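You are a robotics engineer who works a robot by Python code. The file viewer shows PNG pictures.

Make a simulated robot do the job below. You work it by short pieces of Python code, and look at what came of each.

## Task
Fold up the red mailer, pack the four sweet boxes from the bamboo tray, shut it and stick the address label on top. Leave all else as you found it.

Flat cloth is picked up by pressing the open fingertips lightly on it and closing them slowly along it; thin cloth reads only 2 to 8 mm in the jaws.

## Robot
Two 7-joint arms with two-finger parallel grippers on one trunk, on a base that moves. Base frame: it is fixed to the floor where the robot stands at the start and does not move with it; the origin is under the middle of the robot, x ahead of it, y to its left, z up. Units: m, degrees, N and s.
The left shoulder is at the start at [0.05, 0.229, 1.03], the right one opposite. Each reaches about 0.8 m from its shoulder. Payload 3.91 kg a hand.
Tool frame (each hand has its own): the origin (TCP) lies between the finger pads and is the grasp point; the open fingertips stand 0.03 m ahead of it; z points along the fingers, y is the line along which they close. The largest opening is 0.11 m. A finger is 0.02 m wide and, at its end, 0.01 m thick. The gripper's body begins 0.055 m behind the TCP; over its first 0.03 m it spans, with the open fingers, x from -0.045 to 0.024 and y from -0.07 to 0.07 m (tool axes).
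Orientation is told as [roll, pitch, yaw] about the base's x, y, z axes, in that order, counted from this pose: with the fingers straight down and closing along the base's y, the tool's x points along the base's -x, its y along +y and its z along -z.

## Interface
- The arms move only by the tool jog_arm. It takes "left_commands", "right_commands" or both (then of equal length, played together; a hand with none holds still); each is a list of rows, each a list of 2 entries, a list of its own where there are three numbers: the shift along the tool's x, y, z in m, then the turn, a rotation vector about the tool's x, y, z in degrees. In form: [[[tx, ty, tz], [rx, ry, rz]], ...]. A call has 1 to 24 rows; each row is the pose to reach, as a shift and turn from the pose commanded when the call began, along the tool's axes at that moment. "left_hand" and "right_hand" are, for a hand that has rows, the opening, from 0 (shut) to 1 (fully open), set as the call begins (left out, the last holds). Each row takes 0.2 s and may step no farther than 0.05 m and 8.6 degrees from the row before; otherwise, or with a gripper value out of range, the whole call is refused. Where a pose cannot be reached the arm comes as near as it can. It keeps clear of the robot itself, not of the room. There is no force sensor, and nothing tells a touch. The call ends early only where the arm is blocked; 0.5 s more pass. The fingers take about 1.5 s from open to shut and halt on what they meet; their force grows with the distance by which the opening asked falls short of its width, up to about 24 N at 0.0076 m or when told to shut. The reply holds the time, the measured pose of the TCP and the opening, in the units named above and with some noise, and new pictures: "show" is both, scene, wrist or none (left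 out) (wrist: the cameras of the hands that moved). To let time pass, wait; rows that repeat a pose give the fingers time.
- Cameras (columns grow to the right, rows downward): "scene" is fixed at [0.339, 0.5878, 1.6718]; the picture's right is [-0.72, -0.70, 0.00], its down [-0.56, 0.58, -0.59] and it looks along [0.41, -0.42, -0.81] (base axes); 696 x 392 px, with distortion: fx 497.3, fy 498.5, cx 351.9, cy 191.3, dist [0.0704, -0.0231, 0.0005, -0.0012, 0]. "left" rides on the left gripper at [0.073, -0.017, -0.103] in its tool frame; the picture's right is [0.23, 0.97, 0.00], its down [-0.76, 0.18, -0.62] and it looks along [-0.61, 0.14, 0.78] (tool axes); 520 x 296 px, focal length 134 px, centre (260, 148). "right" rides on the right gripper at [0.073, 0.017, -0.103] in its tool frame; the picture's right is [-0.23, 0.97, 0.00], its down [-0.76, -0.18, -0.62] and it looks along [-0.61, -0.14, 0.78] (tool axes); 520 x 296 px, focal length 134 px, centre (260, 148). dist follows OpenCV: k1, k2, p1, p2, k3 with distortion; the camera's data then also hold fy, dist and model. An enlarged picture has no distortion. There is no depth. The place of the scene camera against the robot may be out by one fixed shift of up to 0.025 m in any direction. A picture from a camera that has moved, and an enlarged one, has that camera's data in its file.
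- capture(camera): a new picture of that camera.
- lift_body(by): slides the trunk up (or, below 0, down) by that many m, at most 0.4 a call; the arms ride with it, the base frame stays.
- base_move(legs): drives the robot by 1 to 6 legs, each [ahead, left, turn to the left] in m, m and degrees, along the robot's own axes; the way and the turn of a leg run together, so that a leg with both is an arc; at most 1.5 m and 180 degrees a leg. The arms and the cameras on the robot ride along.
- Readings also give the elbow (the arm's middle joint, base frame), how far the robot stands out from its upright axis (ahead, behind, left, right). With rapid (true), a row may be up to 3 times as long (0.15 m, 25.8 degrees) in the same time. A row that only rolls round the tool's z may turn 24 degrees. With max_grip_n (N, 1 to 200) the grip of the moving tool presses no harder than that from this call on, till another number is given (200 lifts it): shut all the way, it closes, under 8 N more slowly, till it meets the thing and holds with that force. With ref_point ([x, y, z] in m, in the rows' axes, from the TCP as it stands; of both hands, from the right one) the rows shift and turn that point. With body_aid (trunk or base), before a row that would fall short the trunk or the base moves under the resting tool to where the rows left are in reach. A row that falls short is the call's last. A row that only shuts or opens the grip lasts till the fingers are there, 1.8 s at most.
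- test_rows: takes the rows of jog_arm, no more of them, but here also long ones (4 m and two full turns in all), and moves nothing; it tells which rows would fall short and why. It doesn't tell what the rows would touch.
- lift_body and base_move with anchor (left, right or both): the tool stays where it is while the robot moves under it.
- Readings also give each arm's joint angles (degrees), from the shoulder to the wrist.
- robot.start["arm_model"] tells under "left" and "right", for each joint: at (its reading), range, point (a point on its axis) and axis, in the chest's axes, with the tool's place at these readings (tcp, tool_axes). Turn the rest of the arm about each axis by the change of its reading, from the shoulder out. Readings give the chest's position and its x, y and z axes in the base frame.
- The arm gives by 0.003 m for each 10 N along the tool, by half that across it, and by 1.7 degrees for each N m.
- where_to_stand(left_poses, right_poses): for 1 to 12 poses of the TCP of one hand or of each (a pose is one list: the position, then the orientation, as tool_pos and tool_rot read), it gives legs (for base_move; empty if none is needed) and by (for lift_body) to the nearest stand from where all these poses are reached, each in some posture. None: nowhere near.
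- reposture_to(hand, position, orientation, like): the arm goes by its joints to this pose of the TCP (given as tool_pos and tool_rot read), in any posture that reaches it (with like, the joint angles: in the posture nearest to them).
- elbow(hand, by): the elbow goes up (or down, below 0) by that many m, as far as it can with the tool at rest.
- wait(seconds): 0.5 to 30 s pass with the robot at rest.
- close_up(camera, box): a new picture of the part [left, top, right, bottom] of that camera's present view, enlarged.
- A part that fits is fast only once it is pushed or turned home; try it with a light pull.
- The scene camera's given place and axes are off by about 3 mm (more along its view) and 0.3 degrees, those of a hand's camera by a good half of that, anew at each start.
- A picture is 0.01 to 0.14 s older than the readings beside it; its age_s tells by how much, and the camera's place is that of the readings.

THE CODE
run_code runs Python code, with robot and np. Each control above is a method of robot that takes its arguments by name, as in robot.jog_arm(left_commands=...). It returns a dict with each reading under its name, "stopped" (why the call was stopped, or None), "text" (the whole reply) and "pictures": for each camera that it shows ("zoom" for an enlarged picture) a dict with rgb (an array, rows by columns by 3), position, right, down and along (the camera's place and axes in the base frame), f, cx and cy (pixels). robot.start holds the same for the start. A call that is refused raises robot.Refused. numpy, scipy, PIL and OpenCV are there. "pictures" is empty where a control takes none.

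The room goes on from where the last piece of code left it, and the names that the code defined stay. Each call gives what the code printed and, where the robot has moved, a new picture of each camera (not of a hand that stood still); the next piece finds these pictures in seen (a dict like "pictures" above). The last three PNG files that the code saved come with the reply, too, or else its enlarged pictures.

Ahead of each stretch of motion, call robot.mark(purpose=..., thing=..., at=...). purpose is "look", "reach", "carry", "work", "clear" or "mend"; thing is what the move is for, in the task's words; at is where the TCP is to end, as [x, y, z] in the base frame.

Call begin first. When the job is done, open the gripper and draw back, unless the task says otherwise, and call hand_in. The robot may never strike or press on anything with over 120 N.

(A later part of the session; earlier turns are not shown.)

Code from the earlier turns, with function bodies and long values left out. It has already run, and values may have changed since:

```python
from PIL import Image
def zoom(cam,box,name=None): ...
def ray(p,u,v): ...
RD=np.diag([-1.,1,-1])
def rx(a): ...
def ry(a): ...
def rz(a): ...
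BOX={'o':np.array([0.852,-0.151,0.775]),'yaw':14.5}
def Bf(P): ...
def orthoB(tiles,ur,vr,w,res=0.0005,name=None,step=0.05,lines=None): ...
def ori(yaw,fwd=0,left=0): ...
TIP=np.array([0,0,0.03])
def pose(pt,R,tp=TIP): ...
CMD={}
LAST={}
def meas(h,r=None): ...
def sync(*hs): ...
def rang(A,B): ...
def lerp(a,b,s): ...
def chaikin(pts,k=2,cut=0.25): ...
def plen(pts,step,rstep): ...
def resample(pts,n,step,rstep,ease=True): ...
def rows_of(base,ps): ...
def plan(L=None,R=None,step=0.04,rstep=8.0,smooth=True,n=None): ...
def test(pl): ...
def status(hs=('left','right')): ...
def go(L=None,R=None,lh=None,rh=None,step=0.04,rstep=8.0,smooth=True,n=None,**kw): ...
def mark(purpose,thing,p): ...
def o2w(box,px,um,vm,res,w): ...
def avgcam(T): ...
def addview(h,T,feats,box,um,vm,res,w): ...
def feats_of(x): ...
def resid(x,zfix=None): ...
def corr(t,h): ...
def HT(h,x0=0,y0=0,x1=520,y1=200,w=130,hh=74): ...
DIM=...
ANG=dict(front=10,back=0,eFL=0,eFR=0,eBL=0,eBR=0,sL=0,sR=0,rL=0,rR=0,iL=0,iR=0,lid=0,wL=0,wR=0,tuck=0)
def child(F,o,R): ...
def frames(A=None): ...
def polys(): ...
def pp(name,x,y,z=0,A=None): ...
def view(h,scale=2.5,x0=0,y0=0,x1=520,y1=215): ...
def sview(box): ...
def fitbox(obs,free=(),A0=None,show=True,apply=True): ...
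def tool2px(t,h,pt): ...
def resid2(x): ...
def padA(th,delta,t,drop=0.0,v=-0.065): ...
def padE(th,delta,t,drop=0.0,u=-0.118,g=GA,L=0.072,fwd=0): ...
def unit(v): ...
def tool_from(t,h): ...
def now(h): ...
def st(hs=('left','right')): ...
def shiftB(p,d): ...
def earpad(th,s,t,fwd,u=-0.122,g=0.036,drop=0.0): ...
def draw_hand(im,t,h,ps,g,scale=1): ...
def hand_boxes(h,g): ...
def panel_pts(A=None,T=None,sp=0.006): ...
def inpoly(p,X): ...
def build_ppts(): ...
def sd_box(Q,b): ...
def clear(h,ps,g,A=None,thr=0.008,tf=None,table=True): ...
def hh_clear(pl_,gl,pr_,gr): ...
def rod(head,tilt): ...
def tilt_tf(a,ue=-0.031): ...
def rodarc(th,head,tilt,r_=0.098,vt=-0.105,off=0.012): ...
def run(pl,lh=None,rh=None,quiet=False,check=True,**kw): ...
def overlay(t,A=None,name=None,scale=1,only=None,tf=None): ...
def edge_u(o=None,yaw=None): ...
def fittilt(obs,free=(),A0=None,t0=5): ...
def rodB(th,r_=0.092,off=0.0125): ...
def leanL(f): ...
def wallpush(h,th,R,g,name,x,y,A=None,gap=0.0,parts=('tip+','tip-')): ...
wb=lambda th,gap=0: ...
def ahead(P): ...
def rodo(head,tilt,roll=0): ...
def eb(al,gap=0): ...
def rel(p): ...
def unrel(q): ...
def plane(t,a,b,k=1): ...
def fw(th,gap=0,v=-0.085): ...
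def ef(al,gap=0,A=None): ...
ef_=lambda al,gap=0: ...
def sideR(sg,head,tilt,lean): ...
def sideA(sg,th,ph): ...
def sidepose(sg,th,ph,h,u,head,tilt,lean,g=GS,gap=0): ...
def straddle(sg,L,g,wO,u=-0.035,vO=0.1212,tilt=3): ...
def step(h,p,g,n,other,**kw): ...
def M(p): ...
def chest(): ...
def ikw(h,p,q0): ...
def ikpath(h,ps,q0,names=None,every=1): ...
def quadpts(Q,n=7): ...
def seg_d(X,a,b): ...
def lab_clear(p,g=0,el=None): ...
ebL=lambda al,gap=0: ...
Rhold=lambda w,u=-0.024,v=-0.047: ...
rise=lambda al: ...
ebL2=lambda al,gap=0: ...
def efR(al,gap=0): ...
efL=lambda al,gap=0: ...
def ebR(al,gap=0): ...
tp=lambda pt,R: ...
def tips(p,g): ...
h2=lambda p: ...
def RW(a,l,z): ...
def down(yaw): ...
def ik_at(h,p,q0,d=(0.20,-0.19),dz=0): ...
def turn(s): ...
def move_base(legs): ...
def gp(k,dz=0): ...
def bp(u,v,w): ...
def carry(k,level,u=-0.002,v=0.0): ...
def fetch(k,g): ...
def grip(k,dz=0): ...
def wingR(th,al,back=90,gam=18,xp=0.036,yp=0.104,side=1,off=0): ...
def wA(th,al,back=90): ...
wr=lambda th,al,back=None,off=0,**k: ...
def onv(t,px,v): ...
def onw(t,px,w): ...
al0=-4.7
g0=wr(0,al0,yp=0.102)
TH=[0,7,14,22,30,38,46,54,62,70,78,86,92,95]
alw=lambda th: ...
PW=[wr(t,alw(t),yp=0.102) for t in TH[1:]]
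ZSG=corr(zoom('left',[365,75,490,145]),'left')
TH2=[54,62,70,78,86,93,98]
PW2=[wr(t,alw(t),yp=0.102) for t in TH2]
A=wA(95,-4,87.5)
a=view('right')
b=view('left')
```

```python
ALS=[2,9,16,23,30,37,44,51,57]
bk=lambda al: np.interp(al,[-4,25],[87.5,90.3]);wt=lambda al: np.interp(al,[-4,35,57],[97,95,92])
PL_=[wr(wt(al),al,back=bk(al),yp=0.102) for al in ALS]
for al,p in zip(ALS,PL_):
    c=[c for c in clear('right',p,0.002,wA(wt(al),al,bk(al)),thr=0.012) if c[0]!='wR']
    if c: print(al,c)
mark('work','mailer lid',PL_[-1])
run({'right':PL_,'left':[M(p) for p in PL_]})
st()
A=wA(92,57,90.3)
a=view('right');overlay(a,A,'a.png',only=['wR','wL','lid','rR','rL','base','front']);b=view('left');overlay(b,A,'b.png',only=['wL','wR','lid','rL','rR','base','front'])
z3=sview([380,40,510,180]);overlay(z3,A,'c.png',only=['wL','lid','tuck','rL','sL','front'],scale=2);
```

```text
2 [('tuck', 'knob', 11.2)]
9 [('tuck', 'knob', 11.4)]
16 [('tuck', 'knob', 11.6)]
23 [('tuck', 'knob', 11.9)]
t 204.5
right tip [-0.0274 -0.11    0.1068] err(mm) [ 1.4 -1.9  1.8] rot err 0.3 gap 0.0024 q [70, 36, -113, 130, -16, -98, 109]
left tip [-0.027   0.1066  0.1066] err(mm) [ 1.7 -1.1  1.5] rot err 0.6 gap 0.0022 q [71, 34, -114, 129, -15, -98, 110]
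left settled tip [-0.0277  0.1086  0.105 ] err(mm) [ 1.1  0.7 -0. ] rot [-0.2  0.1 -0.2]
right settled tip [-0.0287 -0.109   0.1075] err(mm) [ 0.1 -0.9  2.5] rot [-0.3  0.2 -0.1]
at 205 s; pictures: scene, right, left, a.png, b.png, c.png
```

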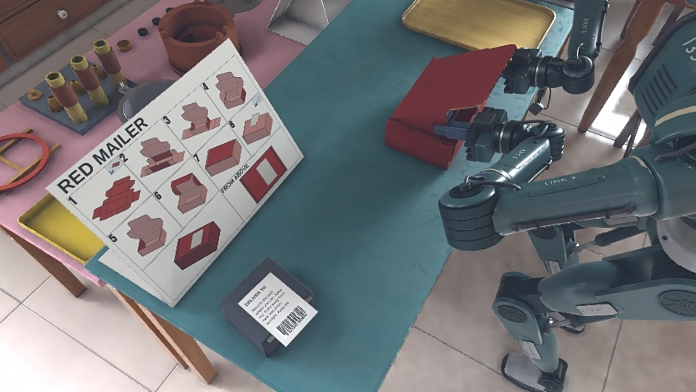

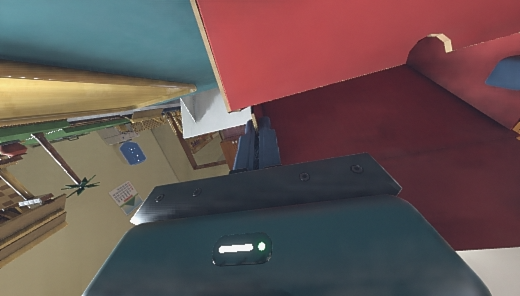

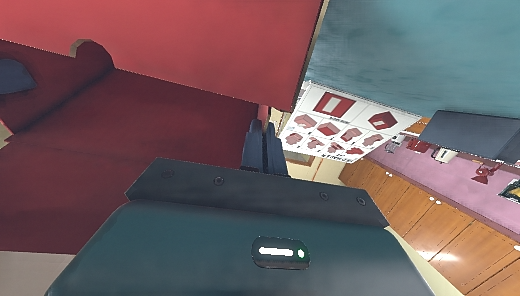

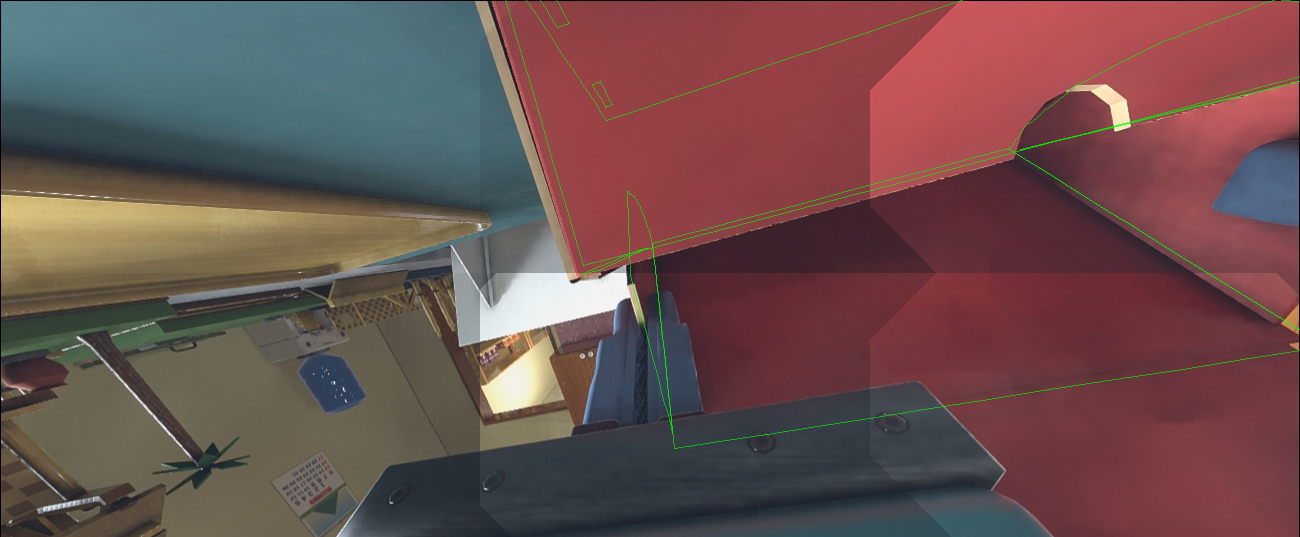

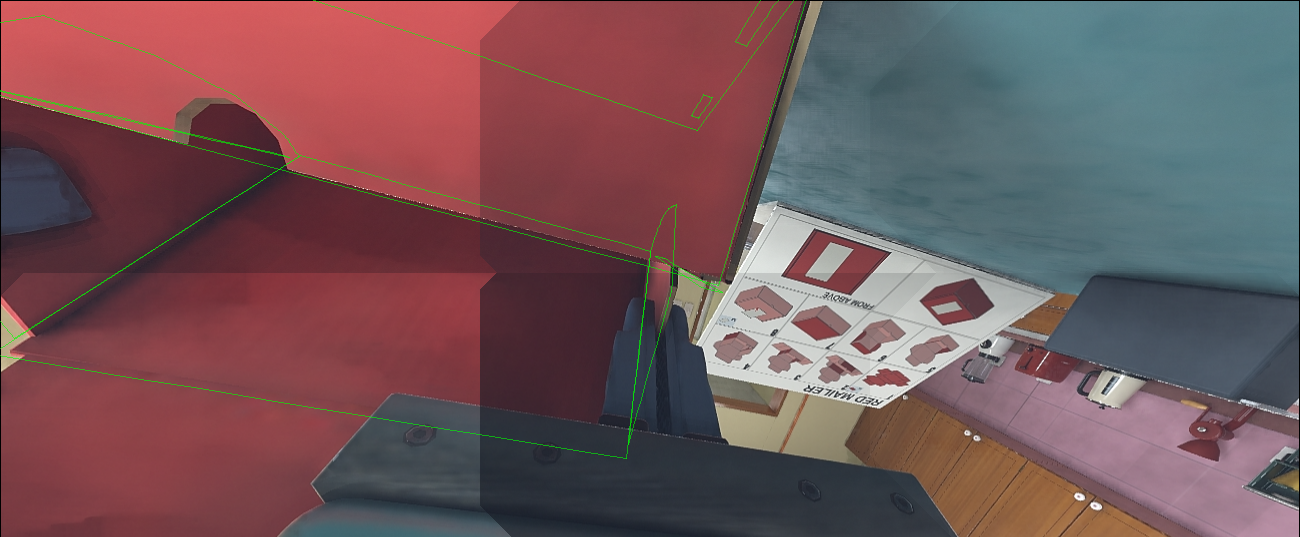

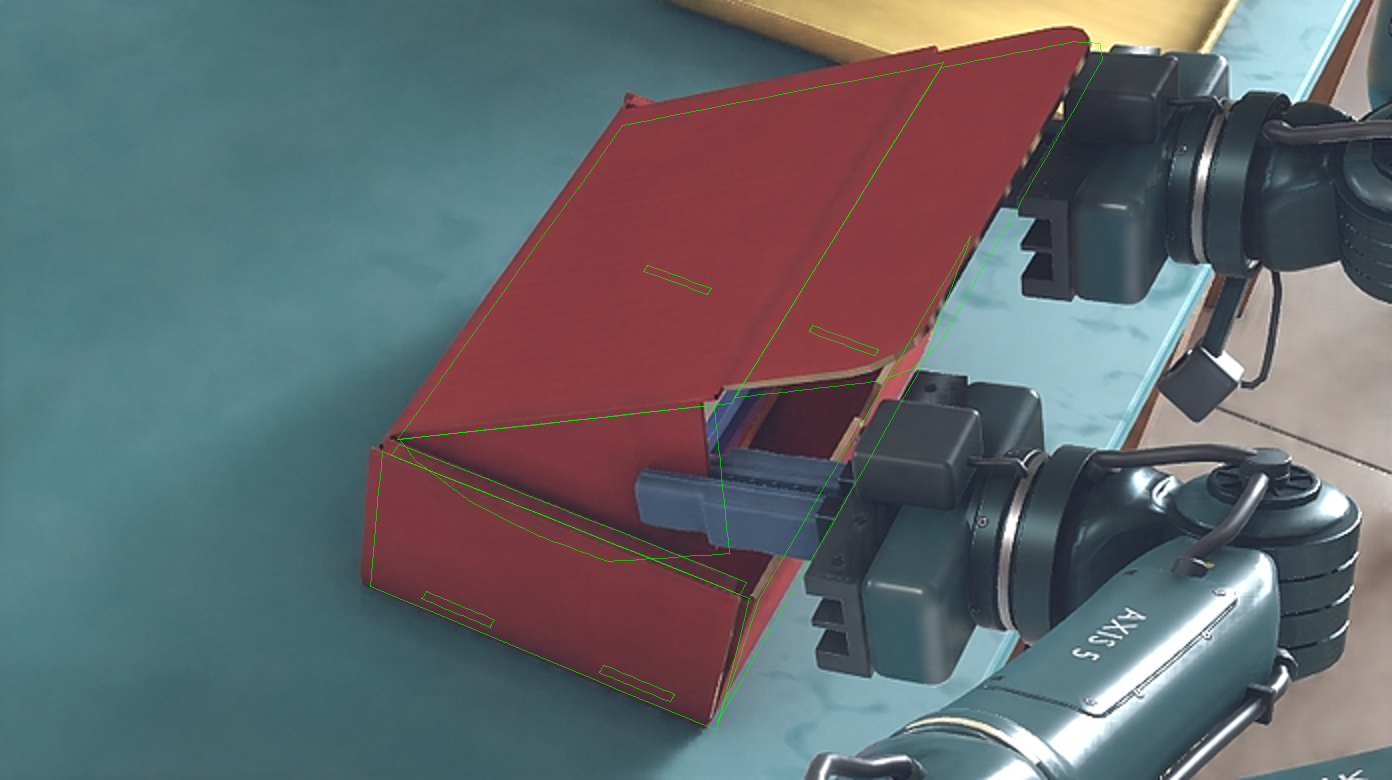

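```python
ANG.update(wA(89.5,57,90.3));ANG['tuck']=0
GC=0.066;VP=0.045
def tA(th,al=57): return dict(tuck=th,back=90.3,lid=al-0.3,wL=89.5,wR=89.5)
def cR(phi): return rz(BOX['yaw'])@ry(-phi)@rz(90)@RD
print('pointing',(cR(20)[:,2]@rz(BOX['yaw'])).round(2),'y',(cR(20)[:,1]@rz(BOX['yaw'])).round(2),'x',(cR(20)[:,0]@rz(BOX['yaw'])).round(2))
def cradle(th,xt,phi,al=57,gap=0): return wallpush('right',th,cR(phi),GC,'tuck',xt,VP,A=tA(th,al),gap=gap,parts=('tip+',))
def backtip(al,yl,phi,gap=0):
    A=tA(95,al);return wallpush('right',A['lid'],cR(phi),GC,'lid',0.153-yl,VP,A=A,gap=gap,parts=('tip-',))
print('tuck y axis',frames(tA(0))['tuck'][1][:,1].round(2))
CT=[(0,0.060,4),(12,0.060,6),(25,0.059,9),(38,0.058,13),(51,0.056,17),(64,0.054,21),(77,0.052,25),(89,0.050,28),(99,0.048,30),(107,0.047,31)]
for th,xt,phi in CT:
    p=cradle(th,xt,phi);print(th,tips(p,GC),clear('right',p,GC,tA(th),thr=0.015))
for al in (60,64,68):
    p=cradle(107,0.047,31+(al-57)*0.9,al);print('al',al,tips(p,GC),clear('right',p,GC,tA(107,al),thr=0.015),pp('tuck',0.0735,0,-0.001,tA(107,al)).round(4))
Lb=M(wallpush('right',90.3,rod(7,68),0,'back',0.04,-0.058,gap=0.001))
print('backstop',tips(Lb,0),clear('left',Lb,0,thr=0.015),lab_clear(Lb),[hh_clear(Lb,0,cradle(*c),GC) for c in (CT[0],CT[-1])])
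c0,A0=chest()
ikpath('right',[cradle(*c) for c in CT],[80,10,-85,100,75,-100,-10],every=3);ikpath('left',[Lb],[62,41,-72,53,-35,75,-98]);
```

```text
pointing [ 0.34 -0.   -0.94] y [-0.94  0.   -0.34] x [-0. -1. -0.]
tuck y axis [0. 1. 0.]
0 [[-0.1, 0.045, 0.199], [-0.024, 0.045, 0.204]] [('tuck', 'tip+', 0.4), ('tuck', 'fing+', 12.5)]
12 [[-0.107, 0.045, 0.188], [-0.031, 0.045, 0.196]] [('tuck', 'tip+', 0.1), ('tuck', 'fing+', 14.2)]
25 [[-0.11, 0.045, 0.174], [-0.035, 0.045, 0.186]] [('tuck', 'tip+', 0.6)]
38 [[-0.11, 0.045, 0.16], [-0.036, 0.045, 0.177]] [('tuck', 'tip+', 0.4)]
51 [[-0.106, 0.045, 0.147], [-0.033, 0.045, 0.169]] [('lid', 'tip-', 10.7), ('tuck', 'tip+', 0.1), ('tuck', 'tip-', 14.0)]
64 [[-0.099, 0.045, 0.137], [-0.028, 0.045, 0.164]] [('lid', 'tip-', 8.9), ('tuck', 'tip+', 0.1)]
77 [[-0.091, 0.045, 0.129], [-0.022, 0.045, 0.161]] [('lid', 'tip-', 9.1), ('tuck', 'tip+', 0.8)]
89 [[-0.083, 0.045, 0.123], [-0.016, 0.045, 0.159]] [('lid', 'tip-', 11.4), ('tuck', 'tip+', 0.2)]
99 [[-0.075, 0.045, 0.121], [-0.009, 0.045, 0.159]] [('lid', 'tip-', 14.4), ('tuck', 'tip+', 0.4), ('tuck', 'fing+', 14.6)]
107 [[-0.069, 0.045, 0.119], [-0.004, 0.045, 0.158]] [('tuck', 'tip+', 0.9), ('tuck', 'fing+', 13.2)]
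al 60 [[-0.071, 0.045, 0.111], [-0.008, 0.045, 0.154]] [('tuck', 'tip+', 0.9), ('tuck', 'fing+', 13.1)] [-0.0736  0.      0.0848]
al 64 [[-0.073, 0.045, 0.101], [-0.012, 0.045, 0.147]] [('tuck', 'tip+', 0.8), ('tuck', 'fing+', 13.0)] [-0.0736  0.      0.0743]
al 68 [[-0.074, 0.045, 0.091], [-0.017, 0.045, 0.14]] [('front', 'tip+', 7.3), ('tuck', 'tip+', 0.8), ('tuck', 'fing+', 13.0)] [-0.0729  0.      0.0639]
backstop [[0.084, 0.059, 0.042], [0.094, 0.057, 0.042]] [('back', 'tip+', 1.4), ('back', 'fing+', -1.7), ('back', 'carr+', -0.5), ('back', 'tip-', 11.0), ('back', 'fing-', 13.1), ('eBL', 'fing+', 3.4), ('eBL', 'carr+', -0.5), ('lid', 'fing+', 5.9), ('lid', 'carr+', 3.9), ('wL', 'fing+', 6.8), ('wL', 'carr+', 3.9), ('sL', 'fing+', 2.4), ('sL', 'carr+', -1.6), ('sL', 'body', 13.0), ('rL', 'fing+', 8.1), ('rL', 'carr+', 1.7), ('rL', 'body', 13.5), ('iL', 'fing+', 5.8), ('iL', 'carr+', 1.7)] (0.209, 'wrist', 'wrist axis 0.221') [(0.1437, 'body', 'tip-'), (0.107, 'body', 'tip-')]
0 [88, 7, -75, 92, 84, -104, -7] 0.0 mm 0.0
3 [85, 8, -80, 102, 74, -101, 1] 0.0 mm 0.0
6 [85, 9, -87, 107, 61, -97, 6] 0.0 mm 0.0
9 [85, 9, -90, 107, 54, -95, 6] 0.0 mm 0.0
0 [63, 19, -75, 34, -38, 76, -104] 0.0 mm 0.0
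at 205 s; pictures: none, as the robot has not moved
```

```python
VP=0.055
CT=[(0,0.061,3),(12,0.061,5),(25,0.060,7),(38,0.058,10),(51,0.056,13),(64,0.054,16),(77,0.052,19),(89,0.050,20.5),(99,0.048,20.5),(107,0.047,20.5)]
for th,xt,phi in CT:
    p=cradle(th,xt,phi);print(th,[c for c in clear('right',p,GC,tA(th),thr=0.012) if c[1]!='tip+'])
Lb=M(wallpush('right',90.3,rod(9,68),0,'back',0.04,-0.054,gap=0.0025))
print('backstop',tips(Lb,0),clear('left',Lb,0,thr=0.005),hh_clear(Lb,0,cradle(*CT[-1]),GC));ikpath('left',[Lb],[62,41,-72,53,-35,75,-98])
c=CMD['right'];C0=cradle(*CT[0],gap=0.006)
out1=(c[0]-c[1][:,2]*0.05,c[1])
def tipat(pt,R): return pose(pt,R)
out2=tipat([-0.095,-0.165,0.135],lerp(c,C0,0.2)[1]);out3=tipat([-0.08,-0.17,0.235],lerp(c,C0,0.62)[1]);out4=tipat([-0.066,0.0,0.24],lerp(c,C0,0.95)[1])
PR=plan(R=[out1,out2,out3,out4,C0],step=0.045,rstep=8.4)['right']
for i,p in enumerate(PR): print(i,Bf(p[0]+p[1]@TIP).round(3),[x for x in clear('right',p,0.016,thr=0.008)],hh_clear(CMD['left'],0.002,p,0.016)[0])
test({'right':PR});ikpath('right',PR,LAST['r']['right_joint angles'],every=4);
```

```text
0 []
12 []
25 []
38 []
51 [('lid', 'tip-', 7.5)]
64 [('lid', 'tip-', 5.4)]
77 [('lid', 'tip-', 5.1)]
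89 [('lid', 'tip-', 6.2)]
99 [('lid', 'tip-', 8.2)]
107 [('lid', 'tip-', 9.8), ('tuck', 'fing+', 10.7)]
backstop [[0.086, 0.055, 0.042], [0.095, 0.053, 0.042]] [('back', 'tip+', 2.8), ('back', 'fing+', 0.4), ('back', 'carr+', 3.0), ('eBL', 'carr+', 3.6), ('lid', 'carr+', 3.2), ('wL', 'carr+', 3.9), ('sL', 'carr+', 2.7)] (0.0902, 'body', 'tip-')
0 [64, 15, -75, 27, -38, 81, -106] 0.0 mm 0.0
0 [-0.054 -0.108  0.113] [('wR', 'tip-', 4.7)] 0.0723
1 [-0.08  -0.124  0.124] [] 0.0987
2 [-0.088 -0.144  0.13 ] [] 0.1254
3 [-0.09  -0.156  0.141] [] 0.1425
4 [-0.09  -0.162  0.155] [] 0.1553
5 [-0.089 -0.165  0.171] [] 0.1669
6 [-0.086 -0.166  0.188] [] 0.1782
7 [-0.084 -0.163  0.204] [] 0.1867
8 [-0.081 -0.155  0.218] [] 0.1853
9 [-0.079 -0.139  0.228] [] 0.1751
10 [-0.076 -0.114  0.234] [] 0.1567
11 [-0.073 -0.079  0.237] [] 0.131
12 [-0.069 -0.041  0.237] [] 0.1047
13 [-0.066  0.     0.233] [] 0.0835
14 [-0.062  0.039  0.217] [] 0.0529
15 [-0.06   0.055  0.207] [] 0.039
16 rows: right hand would fall short: row 3, 4, 5, 6, 7, 8, 9, 10, 11, 12, 13, 14 (row 3: joint 4 at its end (1 is at the shoulder); short by 0.021 m and 7.0 degrees; another posture of the arm reaches the last pose; with body_aid the robot looks for a place from which the rows are in reach)
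0 [68, 35, -114, 134, -18, -103, 108] 0.0 mm 0.0
2 [72, 49, -116, 144, -15, -91, 96] 18.2 mm 1.9
3 [75, 57, -111, 144, -6, -78, 86] 35.4 mm 1.1
4 [84, 64, -106, 144, 17, -64, 71] 38.7 mm 3.4
5 [92, 68, -103, 144, 38, -61, 54] 29.2 mm 4.8
6 [98, 69, -99, 144, 53, -62, 42] 16.6 mm 3.5
7 [102, 68, -97, 144, 62, -65, 34] 3.3 mm 0.8
8 [105, 64, -95, 140, 73, -68, 25] 0.0 mm 0.0
12 [109, 29, -92, 112, 98, -83, 3] 0.0 mm 0.0
15 [105, 6, -94, 88, 102, -88, -8] 0.0 mm 0.0
at 205 s; pictures: scene
```

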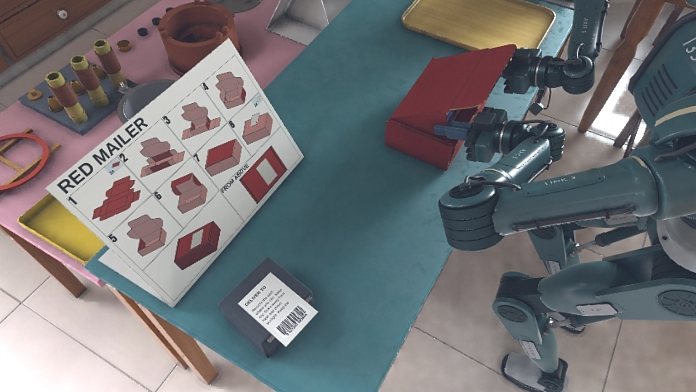

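```python
CT=[(0,0.061,3),(12,0.061,5),(25,0.060,7),(38,0.058,9),(51,0.056,11),(64,0.054,14.5),(77,0.052,17),(89,0.050,18),(99,0.048,17),(107,0.047,15.5)]
for th,xt,phi in CT[4:]:
    p=cradle(th,xt,phi);print(th,[c for c in clear('right',p,GC,tA(th),thr=0.012) if c[1]!='tip+'])
c=CMD['right'];C0=cradle(*CT[0],gap=0.006)
out1=(c[0]-c[1][:,2]*0.052,c[1])
Ry=rz(12)@c[1]
out2=tipat([-0.074,-0.158,0.118],Ry)
out3=tipat([-0.012,-0.195,0.15],lerp((c[0],Ry),C0,0.25)[1]);out4=tipat([-0.025,-0.17,0.235],lerp((c[0],Ry),C0,0.66)[1]);out5=tipat([-0.06,0.0,0.24],lerp(c,C0,0.97)[1])
PR=plan(R=[out1,out2,out3,out4,out5,C0],step=0.045,rstep=8.4)['right']
for i,p in enumerate(PR): print(i,Bf(p[0]+p[1]@TIP).round(3),[x for x in clear('right',p,0.016,thr=0.008)],hh_clear(CMD['left'],0.002,p,0.016)[0])
test({'right':PR});ikpath('right',PR,LAST['r']['right_joint angles'],every=2);
```

```text
51 [('lid', 'tip-', 6.0)]
64 [('lid', 'tip-', 4.0)]
77 [('lid', 'tip-', 4.0)]
89 [('lid', 'tip-', 4.5)]
99 [('lid', 'tip-', 5.2), ('tuck', 'fing+', 11.9)]
107 [('lid', 'tip-', 6.1), ('tuck', 'fing+', 9.4)]
0 [-0.054 -0.108  0.113] [('wR', 'tip-', 4.7)] 0.0723
1 [-0.076 -0.131  0.119] [] 0.1081
2 [-0.065 -0.158  0.123] [] 0.1436
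3 [-0.047 -0.173  0.132] [] 0.1638
4 [-0.031 -0.183  0.142] [] 0.1788
5 [-0.021 -0.186  0.155] [] 0.1896
6 [-0.017 -0.186  0.17 ] [] 0.1977
7 [-0.017 -0.183  0.185] [] 0.2045
8 [-0.02  -0.178  0.202] [] 0.2109
9 [-0.024 -0.166  0.215] [] 0.2078
10 [-0.029 -0.147  0.226] [] 0.1931
11 [-0.035 -0.12   0.234] [] 0.1711
12 [-0.043 -0.083  0.237] [] 0.1413
13 [-0.051 -0.042  0.237] [] 0.1107
14 [-0.058 -0.001  0.233] [] 0.0862
15 [-0.06   0.038  0.217] [] 0.0539
16 [-0.06   0.055  0.207] [] 0.039
17 rows: every row is in reach
0 [68, 35, -114, 134, -18, -103, 108] 0.0 mm 0.0
2 [78, 58, -124, 143, -25, -77, 106] 0.0 mm 0.0
4 [98, 70, -126, 140, 0, -48, 85] 0.0 mm 0.0
6 [120, 67, -134, 135, 37, -38, 53] 0.0 mm 0.0
8 [134, 60, -136, 129, 75, -39, 20] 0.0 mm 0.0
10 [134, 49, -129, 122, 98, -49, 0] 0.0 mm 0.0
12 [131, 33, -121, 112, 112, -59, -8] 0.0 mm 0.0
14 [127, 13, -115, 98, 120, -69, -14] 0.0 mm 0.0
16 [122, 2, -114, 88, 121, -71, -15] 0.0 mm 0.0
at 205 s; pictures: scene
```

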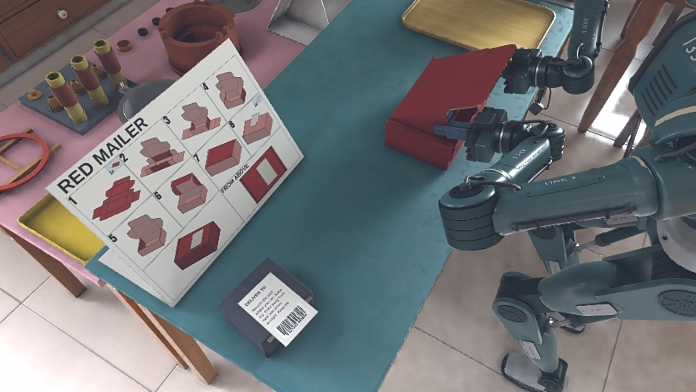

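```python
c=CMD['right'];Lk=CMD['left']
ex=[c,(c[0]-c[1][:,2]*0.022,c[1]),(c[0]-c[1][:,2]*0.046,rz(3)@c[1]),tipat([-0.074,-0.142,0.118],rz(9)@c[1]),tipat([-0.058,-0.178,0.124],lerp((c[0],Ry),C0,0.04)[1])]
print([x for p in ex[1:] for x in clear('right',p,0.016,thr=0.004)])
sv=CMD['right'];CMD['right']=ex[-1]
out3=tipat([-0.012,-0.205,0.15],lerp((c[0],Ry),C0,0.25)[1]);out4=tipat([-0.025,-0.175,0.24],lerp((c[0],Ry),C0,0.66)[1])
PR=plan(R=[out3,out4,out5,C0],step=0.045,rstep=8.4)['right'];CMD['right']=sv
cl=[(i,x) for i,p in enumerate(PR) for x in clear('right',p,GC,thr=0.0055)];print(cl,min(hh_clear(Lk,0.002,p,GC)[0] for p in PR))
t=test({'right':ex+PR})
if not cl and 'every row' in t['text']:
    mark('clear','mailer right wing',ex[-1])
    run({'right':ex,'left':[Lk]*len(ex)},rh=0.016,quiet=True)
    mark('reach','mailer tuck flap',C0)
    run({'right':PR,'left':[Lk]*len(PR)},rh=GC)
    st()
    a=view('right');overlay(a,None,'a.png',only=['wR','wL','lid','tuck','rL','front'])
    z3=sview([380,40,510,180]);Image.fromarray(z3['rgb']).save('c.png')
```

```text
[]
[] 0.0294
19 rows: every row is in reach
t 209.4
right tip [-0.0603  0.051   0.2081] err(mm) [-0.6 -4.   1.6] rot err 0.1 gap 0.0661 q [118, 4, -109, 89, 116, -75, -13]
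left tip [-0.0278  0.1084  0.1056] err(mm) [0.9 0.4 0.3] rot err 0.4 gap 0.0022 q [71, 34, -114, 129, -16, -99, 110]
left settled tip [-0.0285  0.1093  0.1039] err(mm) [ 0.2  1.4 -1.3] rot [ 0.1 -0.3 -0.3]
right settled tip [-0.0615  0.0528  0.2086] err(mm) [-1.8 -2.2  2.1] rot [-0.   0.   0.2]
at 209 s; pictures: scene, right, a.png, c.png
```

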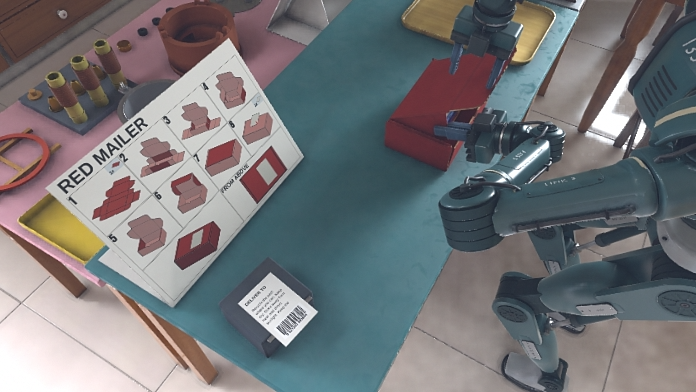

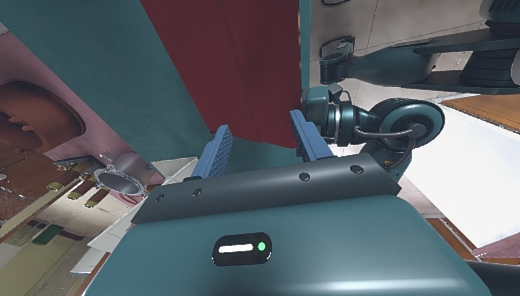

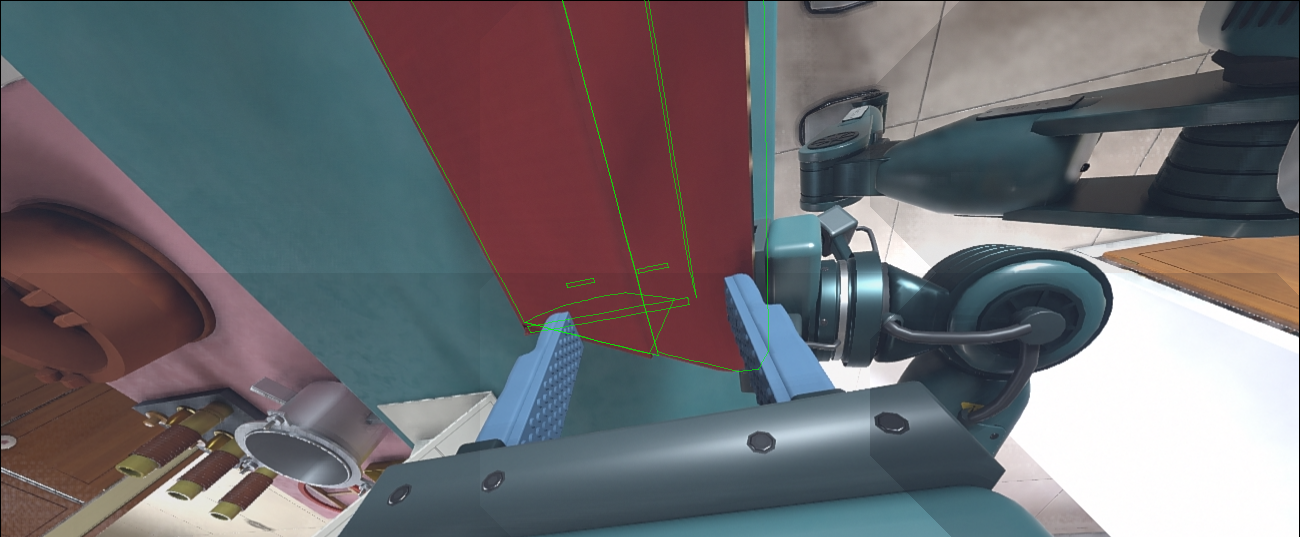

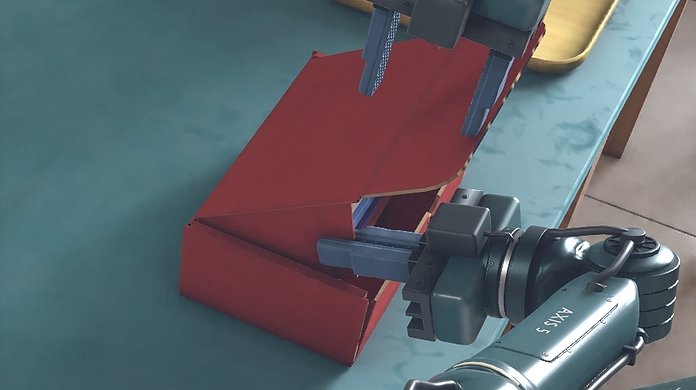

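```python
b=view('left',2.5,0,0,520,296);overlay(b,None,'b.png',only=['lid','tuck','front','wR']);
a2=view('right',6,230,60,320,170);Image.fromarray(a2['rgb']).save('a.png')
```

```text
at 209 s; pictures: b.png, a.png
```

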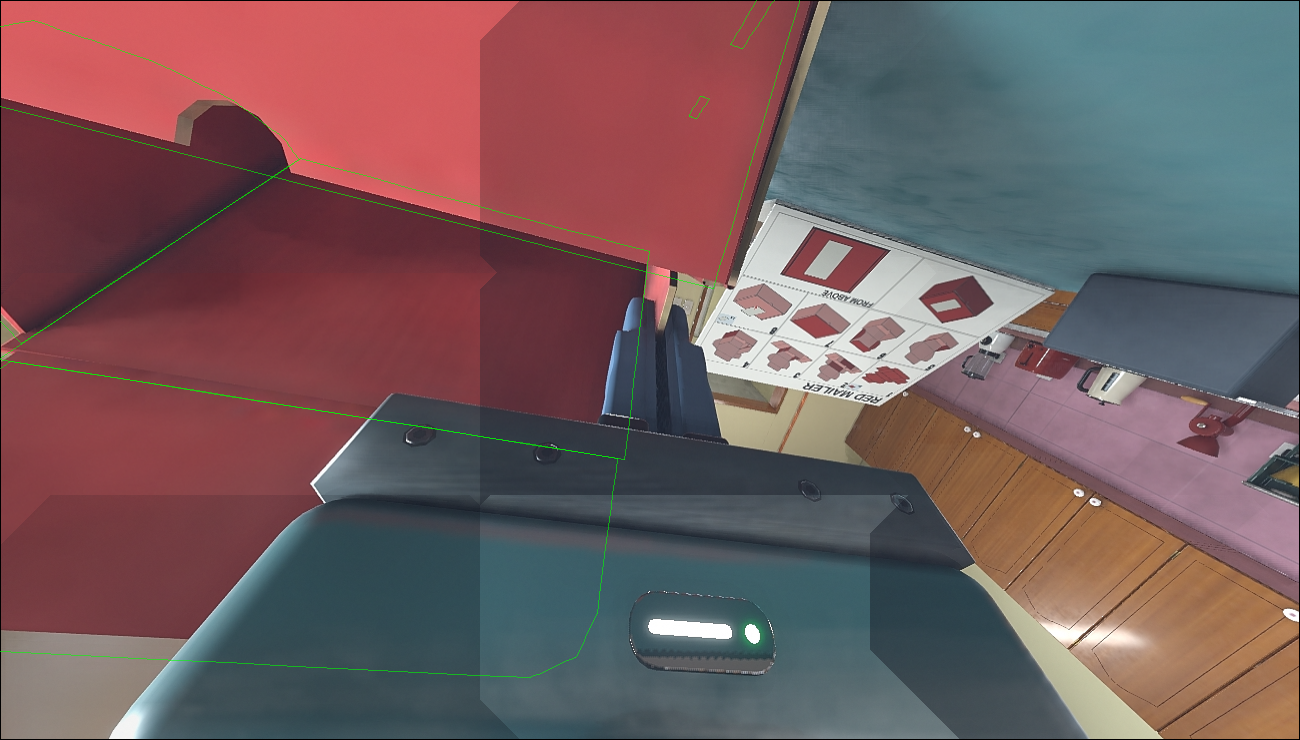

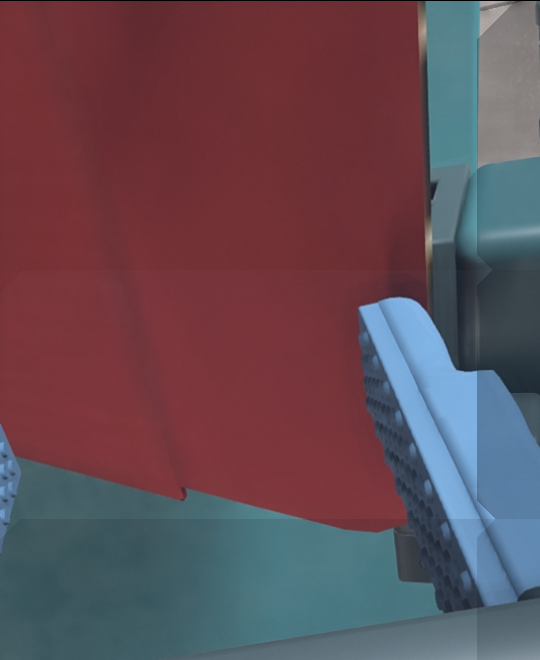

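```python
def uw_line(t,px):
    o,d=ray(t,*px);o=Bf(o);d=d@rz(BOX['yaw']);return o[[0,2]],d[[0,2]]/np.linalg.norm(d[[0,2]])
def uw(*obs):
    A=np.zeros((2,2));bb=np.zeros(2)
    for t,px in obs:
        o,d=uw_line(t,px);Mx=np.eye(2)-np.outer(d,d);A+=Mx;bb+=Mx@o
    return np.linalg.solve(A,bb)
print(Bf(a2['position']),Bf(b['position']))
E=uw((a2,(429,150)),(b,(100,635)));print('edge',E,'model',pp('tuck',0.0735,0))
print('crease left end',onv(a2,(186,489),0.106),'model',pp('tuck',0,0),'crease right end',onv(b,(4,349),-0.106))
print('tuck corner start',onv(a2,(377,532),0.104))
z4=sview([425,65,485,125]);Image.fromarray(z4['rgb']).save('c.png');overlay(z4,None,'b.png',only=['lid','tuck','front','wL'],scale=2);
```

```text
[-0.0853 -0.0197  0.3395] [-0.1757  0.0879  0.0711]
edge [-0.1089  0.2031] model [-0.1136  0.      0.2031]
crease left end [-0.0489  0.106   0.1643] model [-0.0519  0.      0.163 ] crease right end [-0.052  -0.106   0.1585]
tuck corner start [-0.0957  0.104   0.1954]
at 209 s; pictures: c.png, b.png
```

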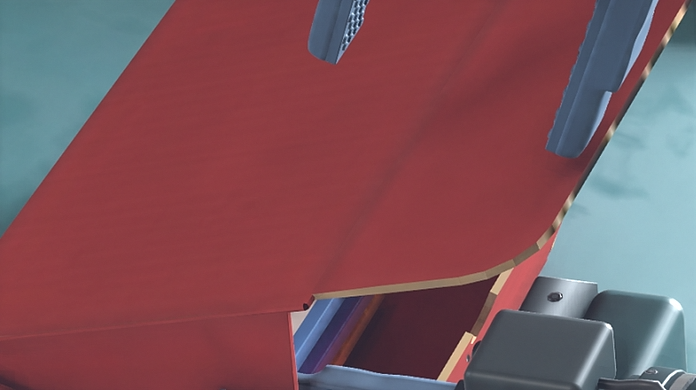

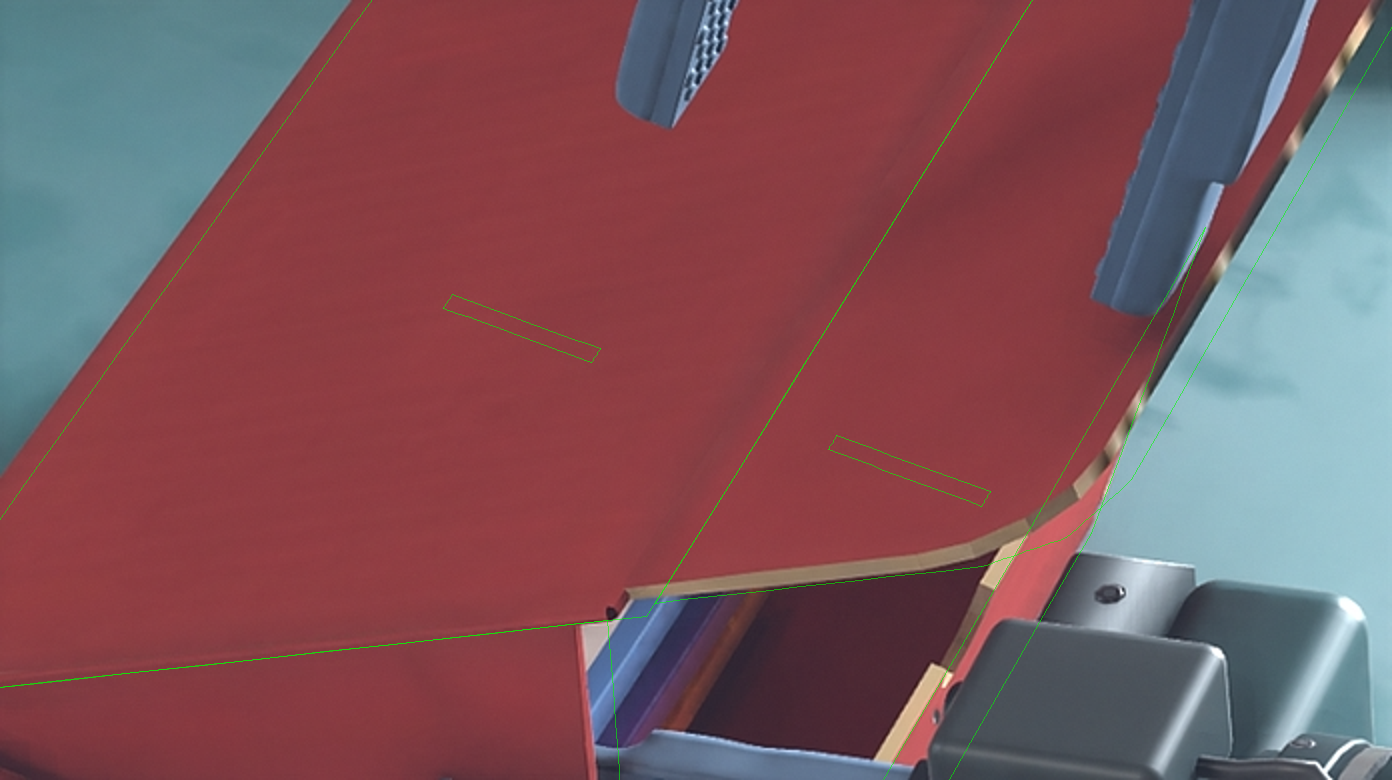

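```python
import copy
cL=CMD['left']
DIM['lid']=0.1512;DIM['tuck']=0.0715
def rodF(head,tilt):  # right-hand form, camera toward the front
    R_=rod(head,tilt)
    c1=R_@rz(90);c2=R_@rz(-90)
    return c1 if (c1[:,0]@rz(BOX['yaw']))[0]<0 else c2
Lb=M(wallpush('right',90.3,rodF(3,64),0,'back',0.046,-0.071,gap=0.0015))
print('backstop',tips(Lb,0),clear('left',Lb,0,thr=0.012),lab_clear(Lb));ikpath('left',[Lb],[62,41,-72,53,-35,75,-10])
c=cL;RyL=rz(-12)@c[1]
exL=[c,(c[0]-c[1][:,2]*0.022,c[1]),(c[0]-c[1][:,2]*0.046,rz(-3)@c[1]),tipat([-0.074,0.142,0.118],rz(-9)@c[1]),tipat([-0.058,0.178,0.124],lerp((c[0],RyL),Lb,0.05)[1])]
CMD['left']=exL[-1]
o3=tipat([0.02,0.205,0.135],lerp((c[0],RyL),Lb,0.35)[1]);o4=tipat([0.108,0.15,0.09],lerp((c[0],RyL),Lb,0.9)[1]);o5=shiftB(Lb,[0.012,0.01,0.004])
PL2=plan(L=[o3,o4,o5,Lb],step=0.045,rstep=8.4)['left'];CMD['left']=cL
for i,p in enumerate(exL[1:]+PL2): print(i,Bf(p[0]+p[1]@TIP).round(3),clear('left',p,0.016,thr=0.008),hh_clear(p,0.016,CMD['right'],GC)[0])
test({'left':exL+PL2});ikpath('left',exL+PL2,LAST['r']['left_joint angles'],every=3);
```

```text
backstop [[0.089, 0.073, 0.043], [0.089, 0.069, 0.052]] [('back', 'tip+', 1.8), ('back', 'fing+', 1.7), ('back', 'tip-', 1.6), ('back', 'fing-', 1.4), ('back', 'carr-', 10.1), ('eBL', 'fing+', 3.0), ('eBL', 'fing-', 3.1), ('eBL', 'carr-', 10.7), ('lid', 'fing+', 12.0), ('lid', 'fing-', 2.5), ('wL', 'fing+', 11.6), ('wL', 'fing-', 3.7), ('sL', 'fing+', 1.8), ('sL', 'carr+', 8.2), ('sL', 'fing-', 1.8), ('sL', 'carr-', 5.5), ('rL', 'fing+', 11.0), ('rL', 'carr+', 9.3), ('rL', 'fing-', 5.4), ('rL', 'carr-', 5.7), ('iL', 'fing+', 6.0), ('iL', 'fing-', 5.4), ('iL', 'carr-', 11.8)] (0.206, 'wrist', 'wrist axis 0.225')
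0 [76, 26, -109, 48, -9, 63, 162] 0.0 mm 0.0
0 [-0.05   0.108  0.112] [('wL', 'tip+', 4.7)] 0.0311
1 [-0.073  0.106  0.119] [] 0.048
2 [-0.074  0.142  0.118] [] 0.0682
3 [-0.058  0.178  0.124] [] 0.0791
4 [-0.043  0.183  0.126] [] 0.0794
5 [-0.019  0.191  0.129] [] 0.0924
6 [0.003 0.195 0.129] [] 0.1044
7 [0.022 0.194 0.127] [] 0.1095
8 [0.039 0.19  0.121] [] 0.1152
9 [0.055 0.182 0.115] [] 0.1194
10 [0.07  0.173 0.108] [] 0.1218
11 [0.084 0.162 0.099] [] 0.1275
12 [0.096 0.148 0.09 ] [] 0.135
13 [0.105 0.124 0.076] [] 0.1394
14 [0.1   0.086 0.054] [] 0.1272
15 [0.089 0.071 0.048] [('back', 'tip+', 2.0), ('back', 'fing+', 1.8), ('back', 'tip-', 1.5), ('back', 'fing-', 1.2), ('eBL', 'fing+', 3.0), ('eBL', 'fing-', 3.2), ('lid', 'tip-', 7.7), ('lid', 'fing-', 1.6), ('wL', 'fing-', 3.7), ('sL', 'fing+', 1.8), ('sL', 'fing-', 1.8), ('sL', 'carr-', 5.5), ('rL', 'fing-', 5.4), ('rL', 'carr-', 5.7), ('iL', 'fing+', 6.3), ('iL', 'fing-', 5.4)] 0.1169
17 rows: every row is in reach
0 [71, 34, -114, 130, -15, -100, 110] 0.0 mm 0.0
3 [75, 48, -124, 142, -26, -91, 110] 0.0 mm 0.0
6 [95, 71, -125, 136, -5, -41, 108] 0.0 mm 0.0
9 [119, 56, -147, 112, 60, -1, 74] 0.5 mm 0.3
12 [106, 40, -144, 80, 14, 38, 140] 0.0 mm 0.0
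15 [86, 20, -138, 44, 21, 66, 150] 0.0 mm 0.0
16 [86, 20, -138, 48, 21, 64, 150] 0.0 mm 0.0
at 209 s; pictures: scene
```

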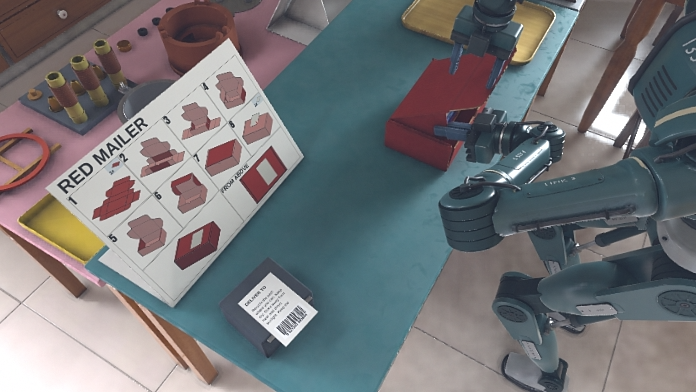

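```python
Rk=CMD['right']
mark('reach','mailer back wall (steady the box)',Lb)
ps=exL+PL2
run({'left':ps,'right':[Rk]*len(ps)},lh=0.016)
st()
a=view('right');overlay(a,tA(0,56.5),'a.png',only=['wR','wL','lid','tuck','rL','front'])
b=view('left');overlay(b,tA(0,56.5),'b.png',only=['lid','back','sL','wL','rL'])
z3=sview([380,40,510,180]);Image.fromarray(z3['rgb']).save('c.png')
```

```text
t 215.5
left tip [0.0926 0.0713 0.0456] err(mm) [ 3.4  0.3 -1.9] rot err 0.3 gap 0.0164 q [52, 18, -40, 45, 105, -80, 0]
right tip [-0.0589  0.0511  0.2085] err(mm) [ 0.8 -4.   2. ] rot err 0.2 gap 0.0661 q [118, 4, -109, 89, 116, -75, -13]
left settled tip [0.0921 0.0725 0.0439] err(mm) [ 3.   1.5 -3.6] rot [ 0.  -0.2 -0.3]
right settled tip [-0.0593  0.0534  0.2092] err(mm) [ 0.4 -1.6  2.6] rot [ 0.1 -0.   0.1]
at 216 s; pictures: scene, left, a.png, b.png, c.png
```

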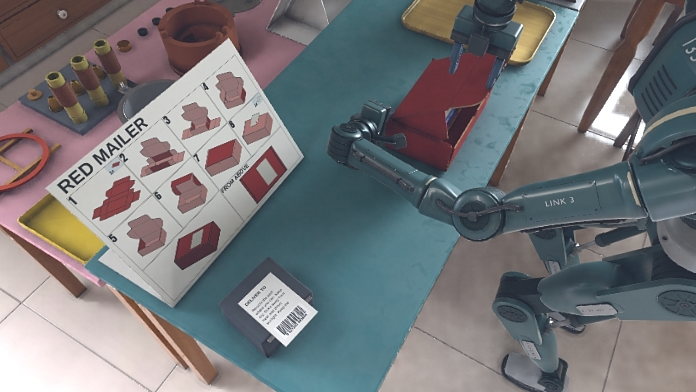

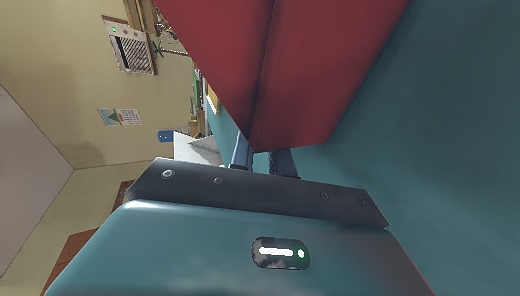

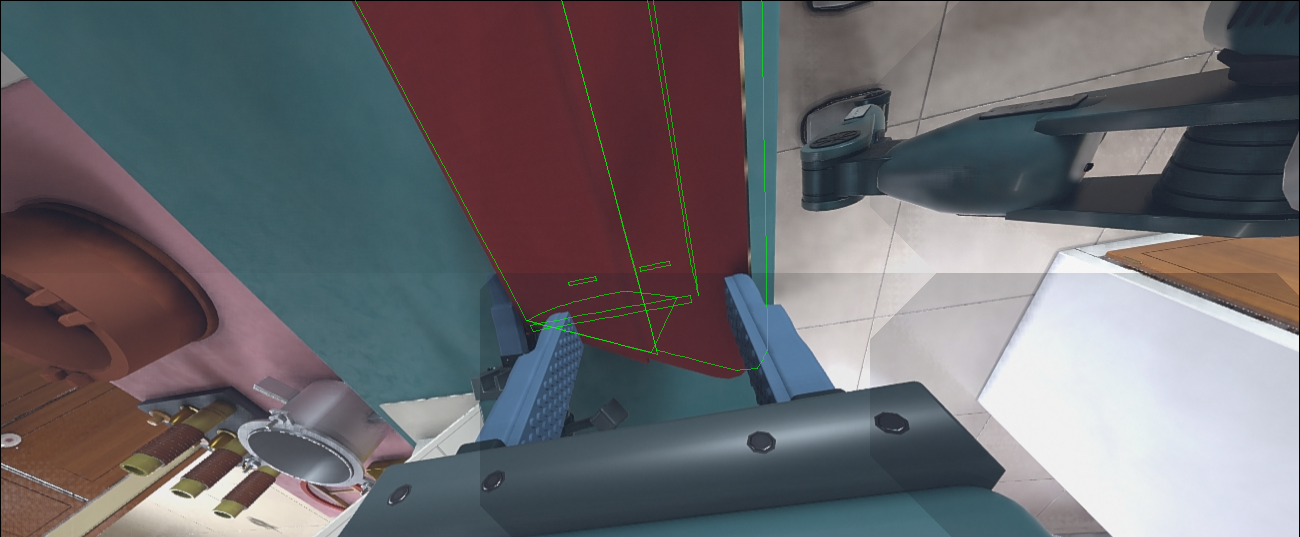

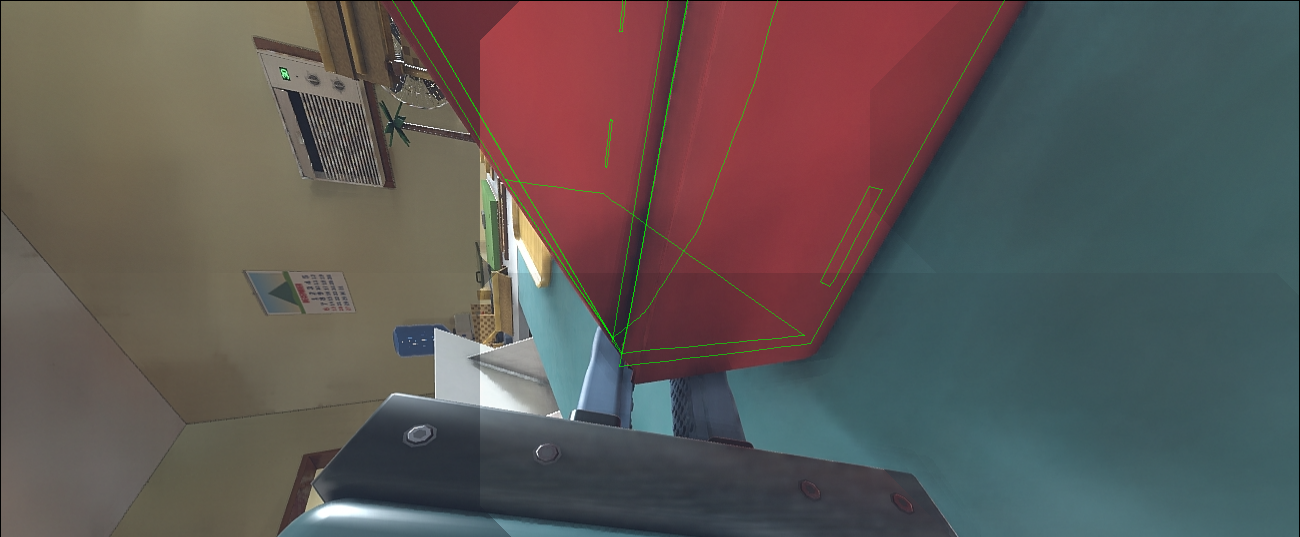

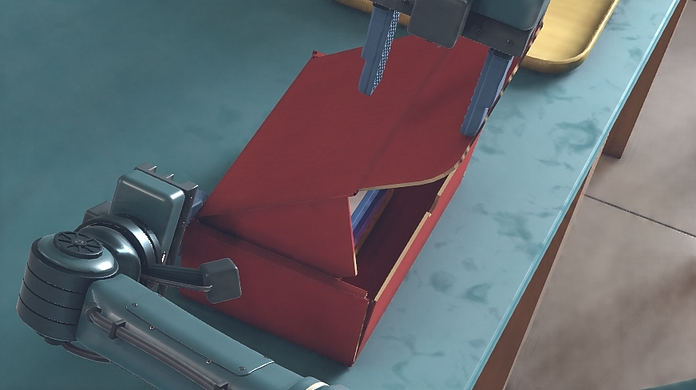

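```python
a2=view('right',6,180,60,320,170);Image.fromarray(a2['rgb']).save('a.png')
print('crease left end',onv(a,(651,360),0.106),'tuck corner start',onv(a,(729,379),0.104))
print('box back-left bottom',onw(b,(812,358),0.001),'top',onv(b,(634,383),0.1215))
print('hinge line',onw(a,(352,0),0.081),onw(a,(500,275),0.081))
```

```text
crease left end [-0.0462  0.106   0.1725] tuck corner start [-0.091   0.104   0.2026]
box back-left bottom [0.0825 0.1232 0.001 ] top [0.0834 0.1215 0.0772]
hinge line [ 0.0773 -0.0962  0.081 ] [0.0774 0.0634 0.081 ]
at 216 s; pictures: a.png
```

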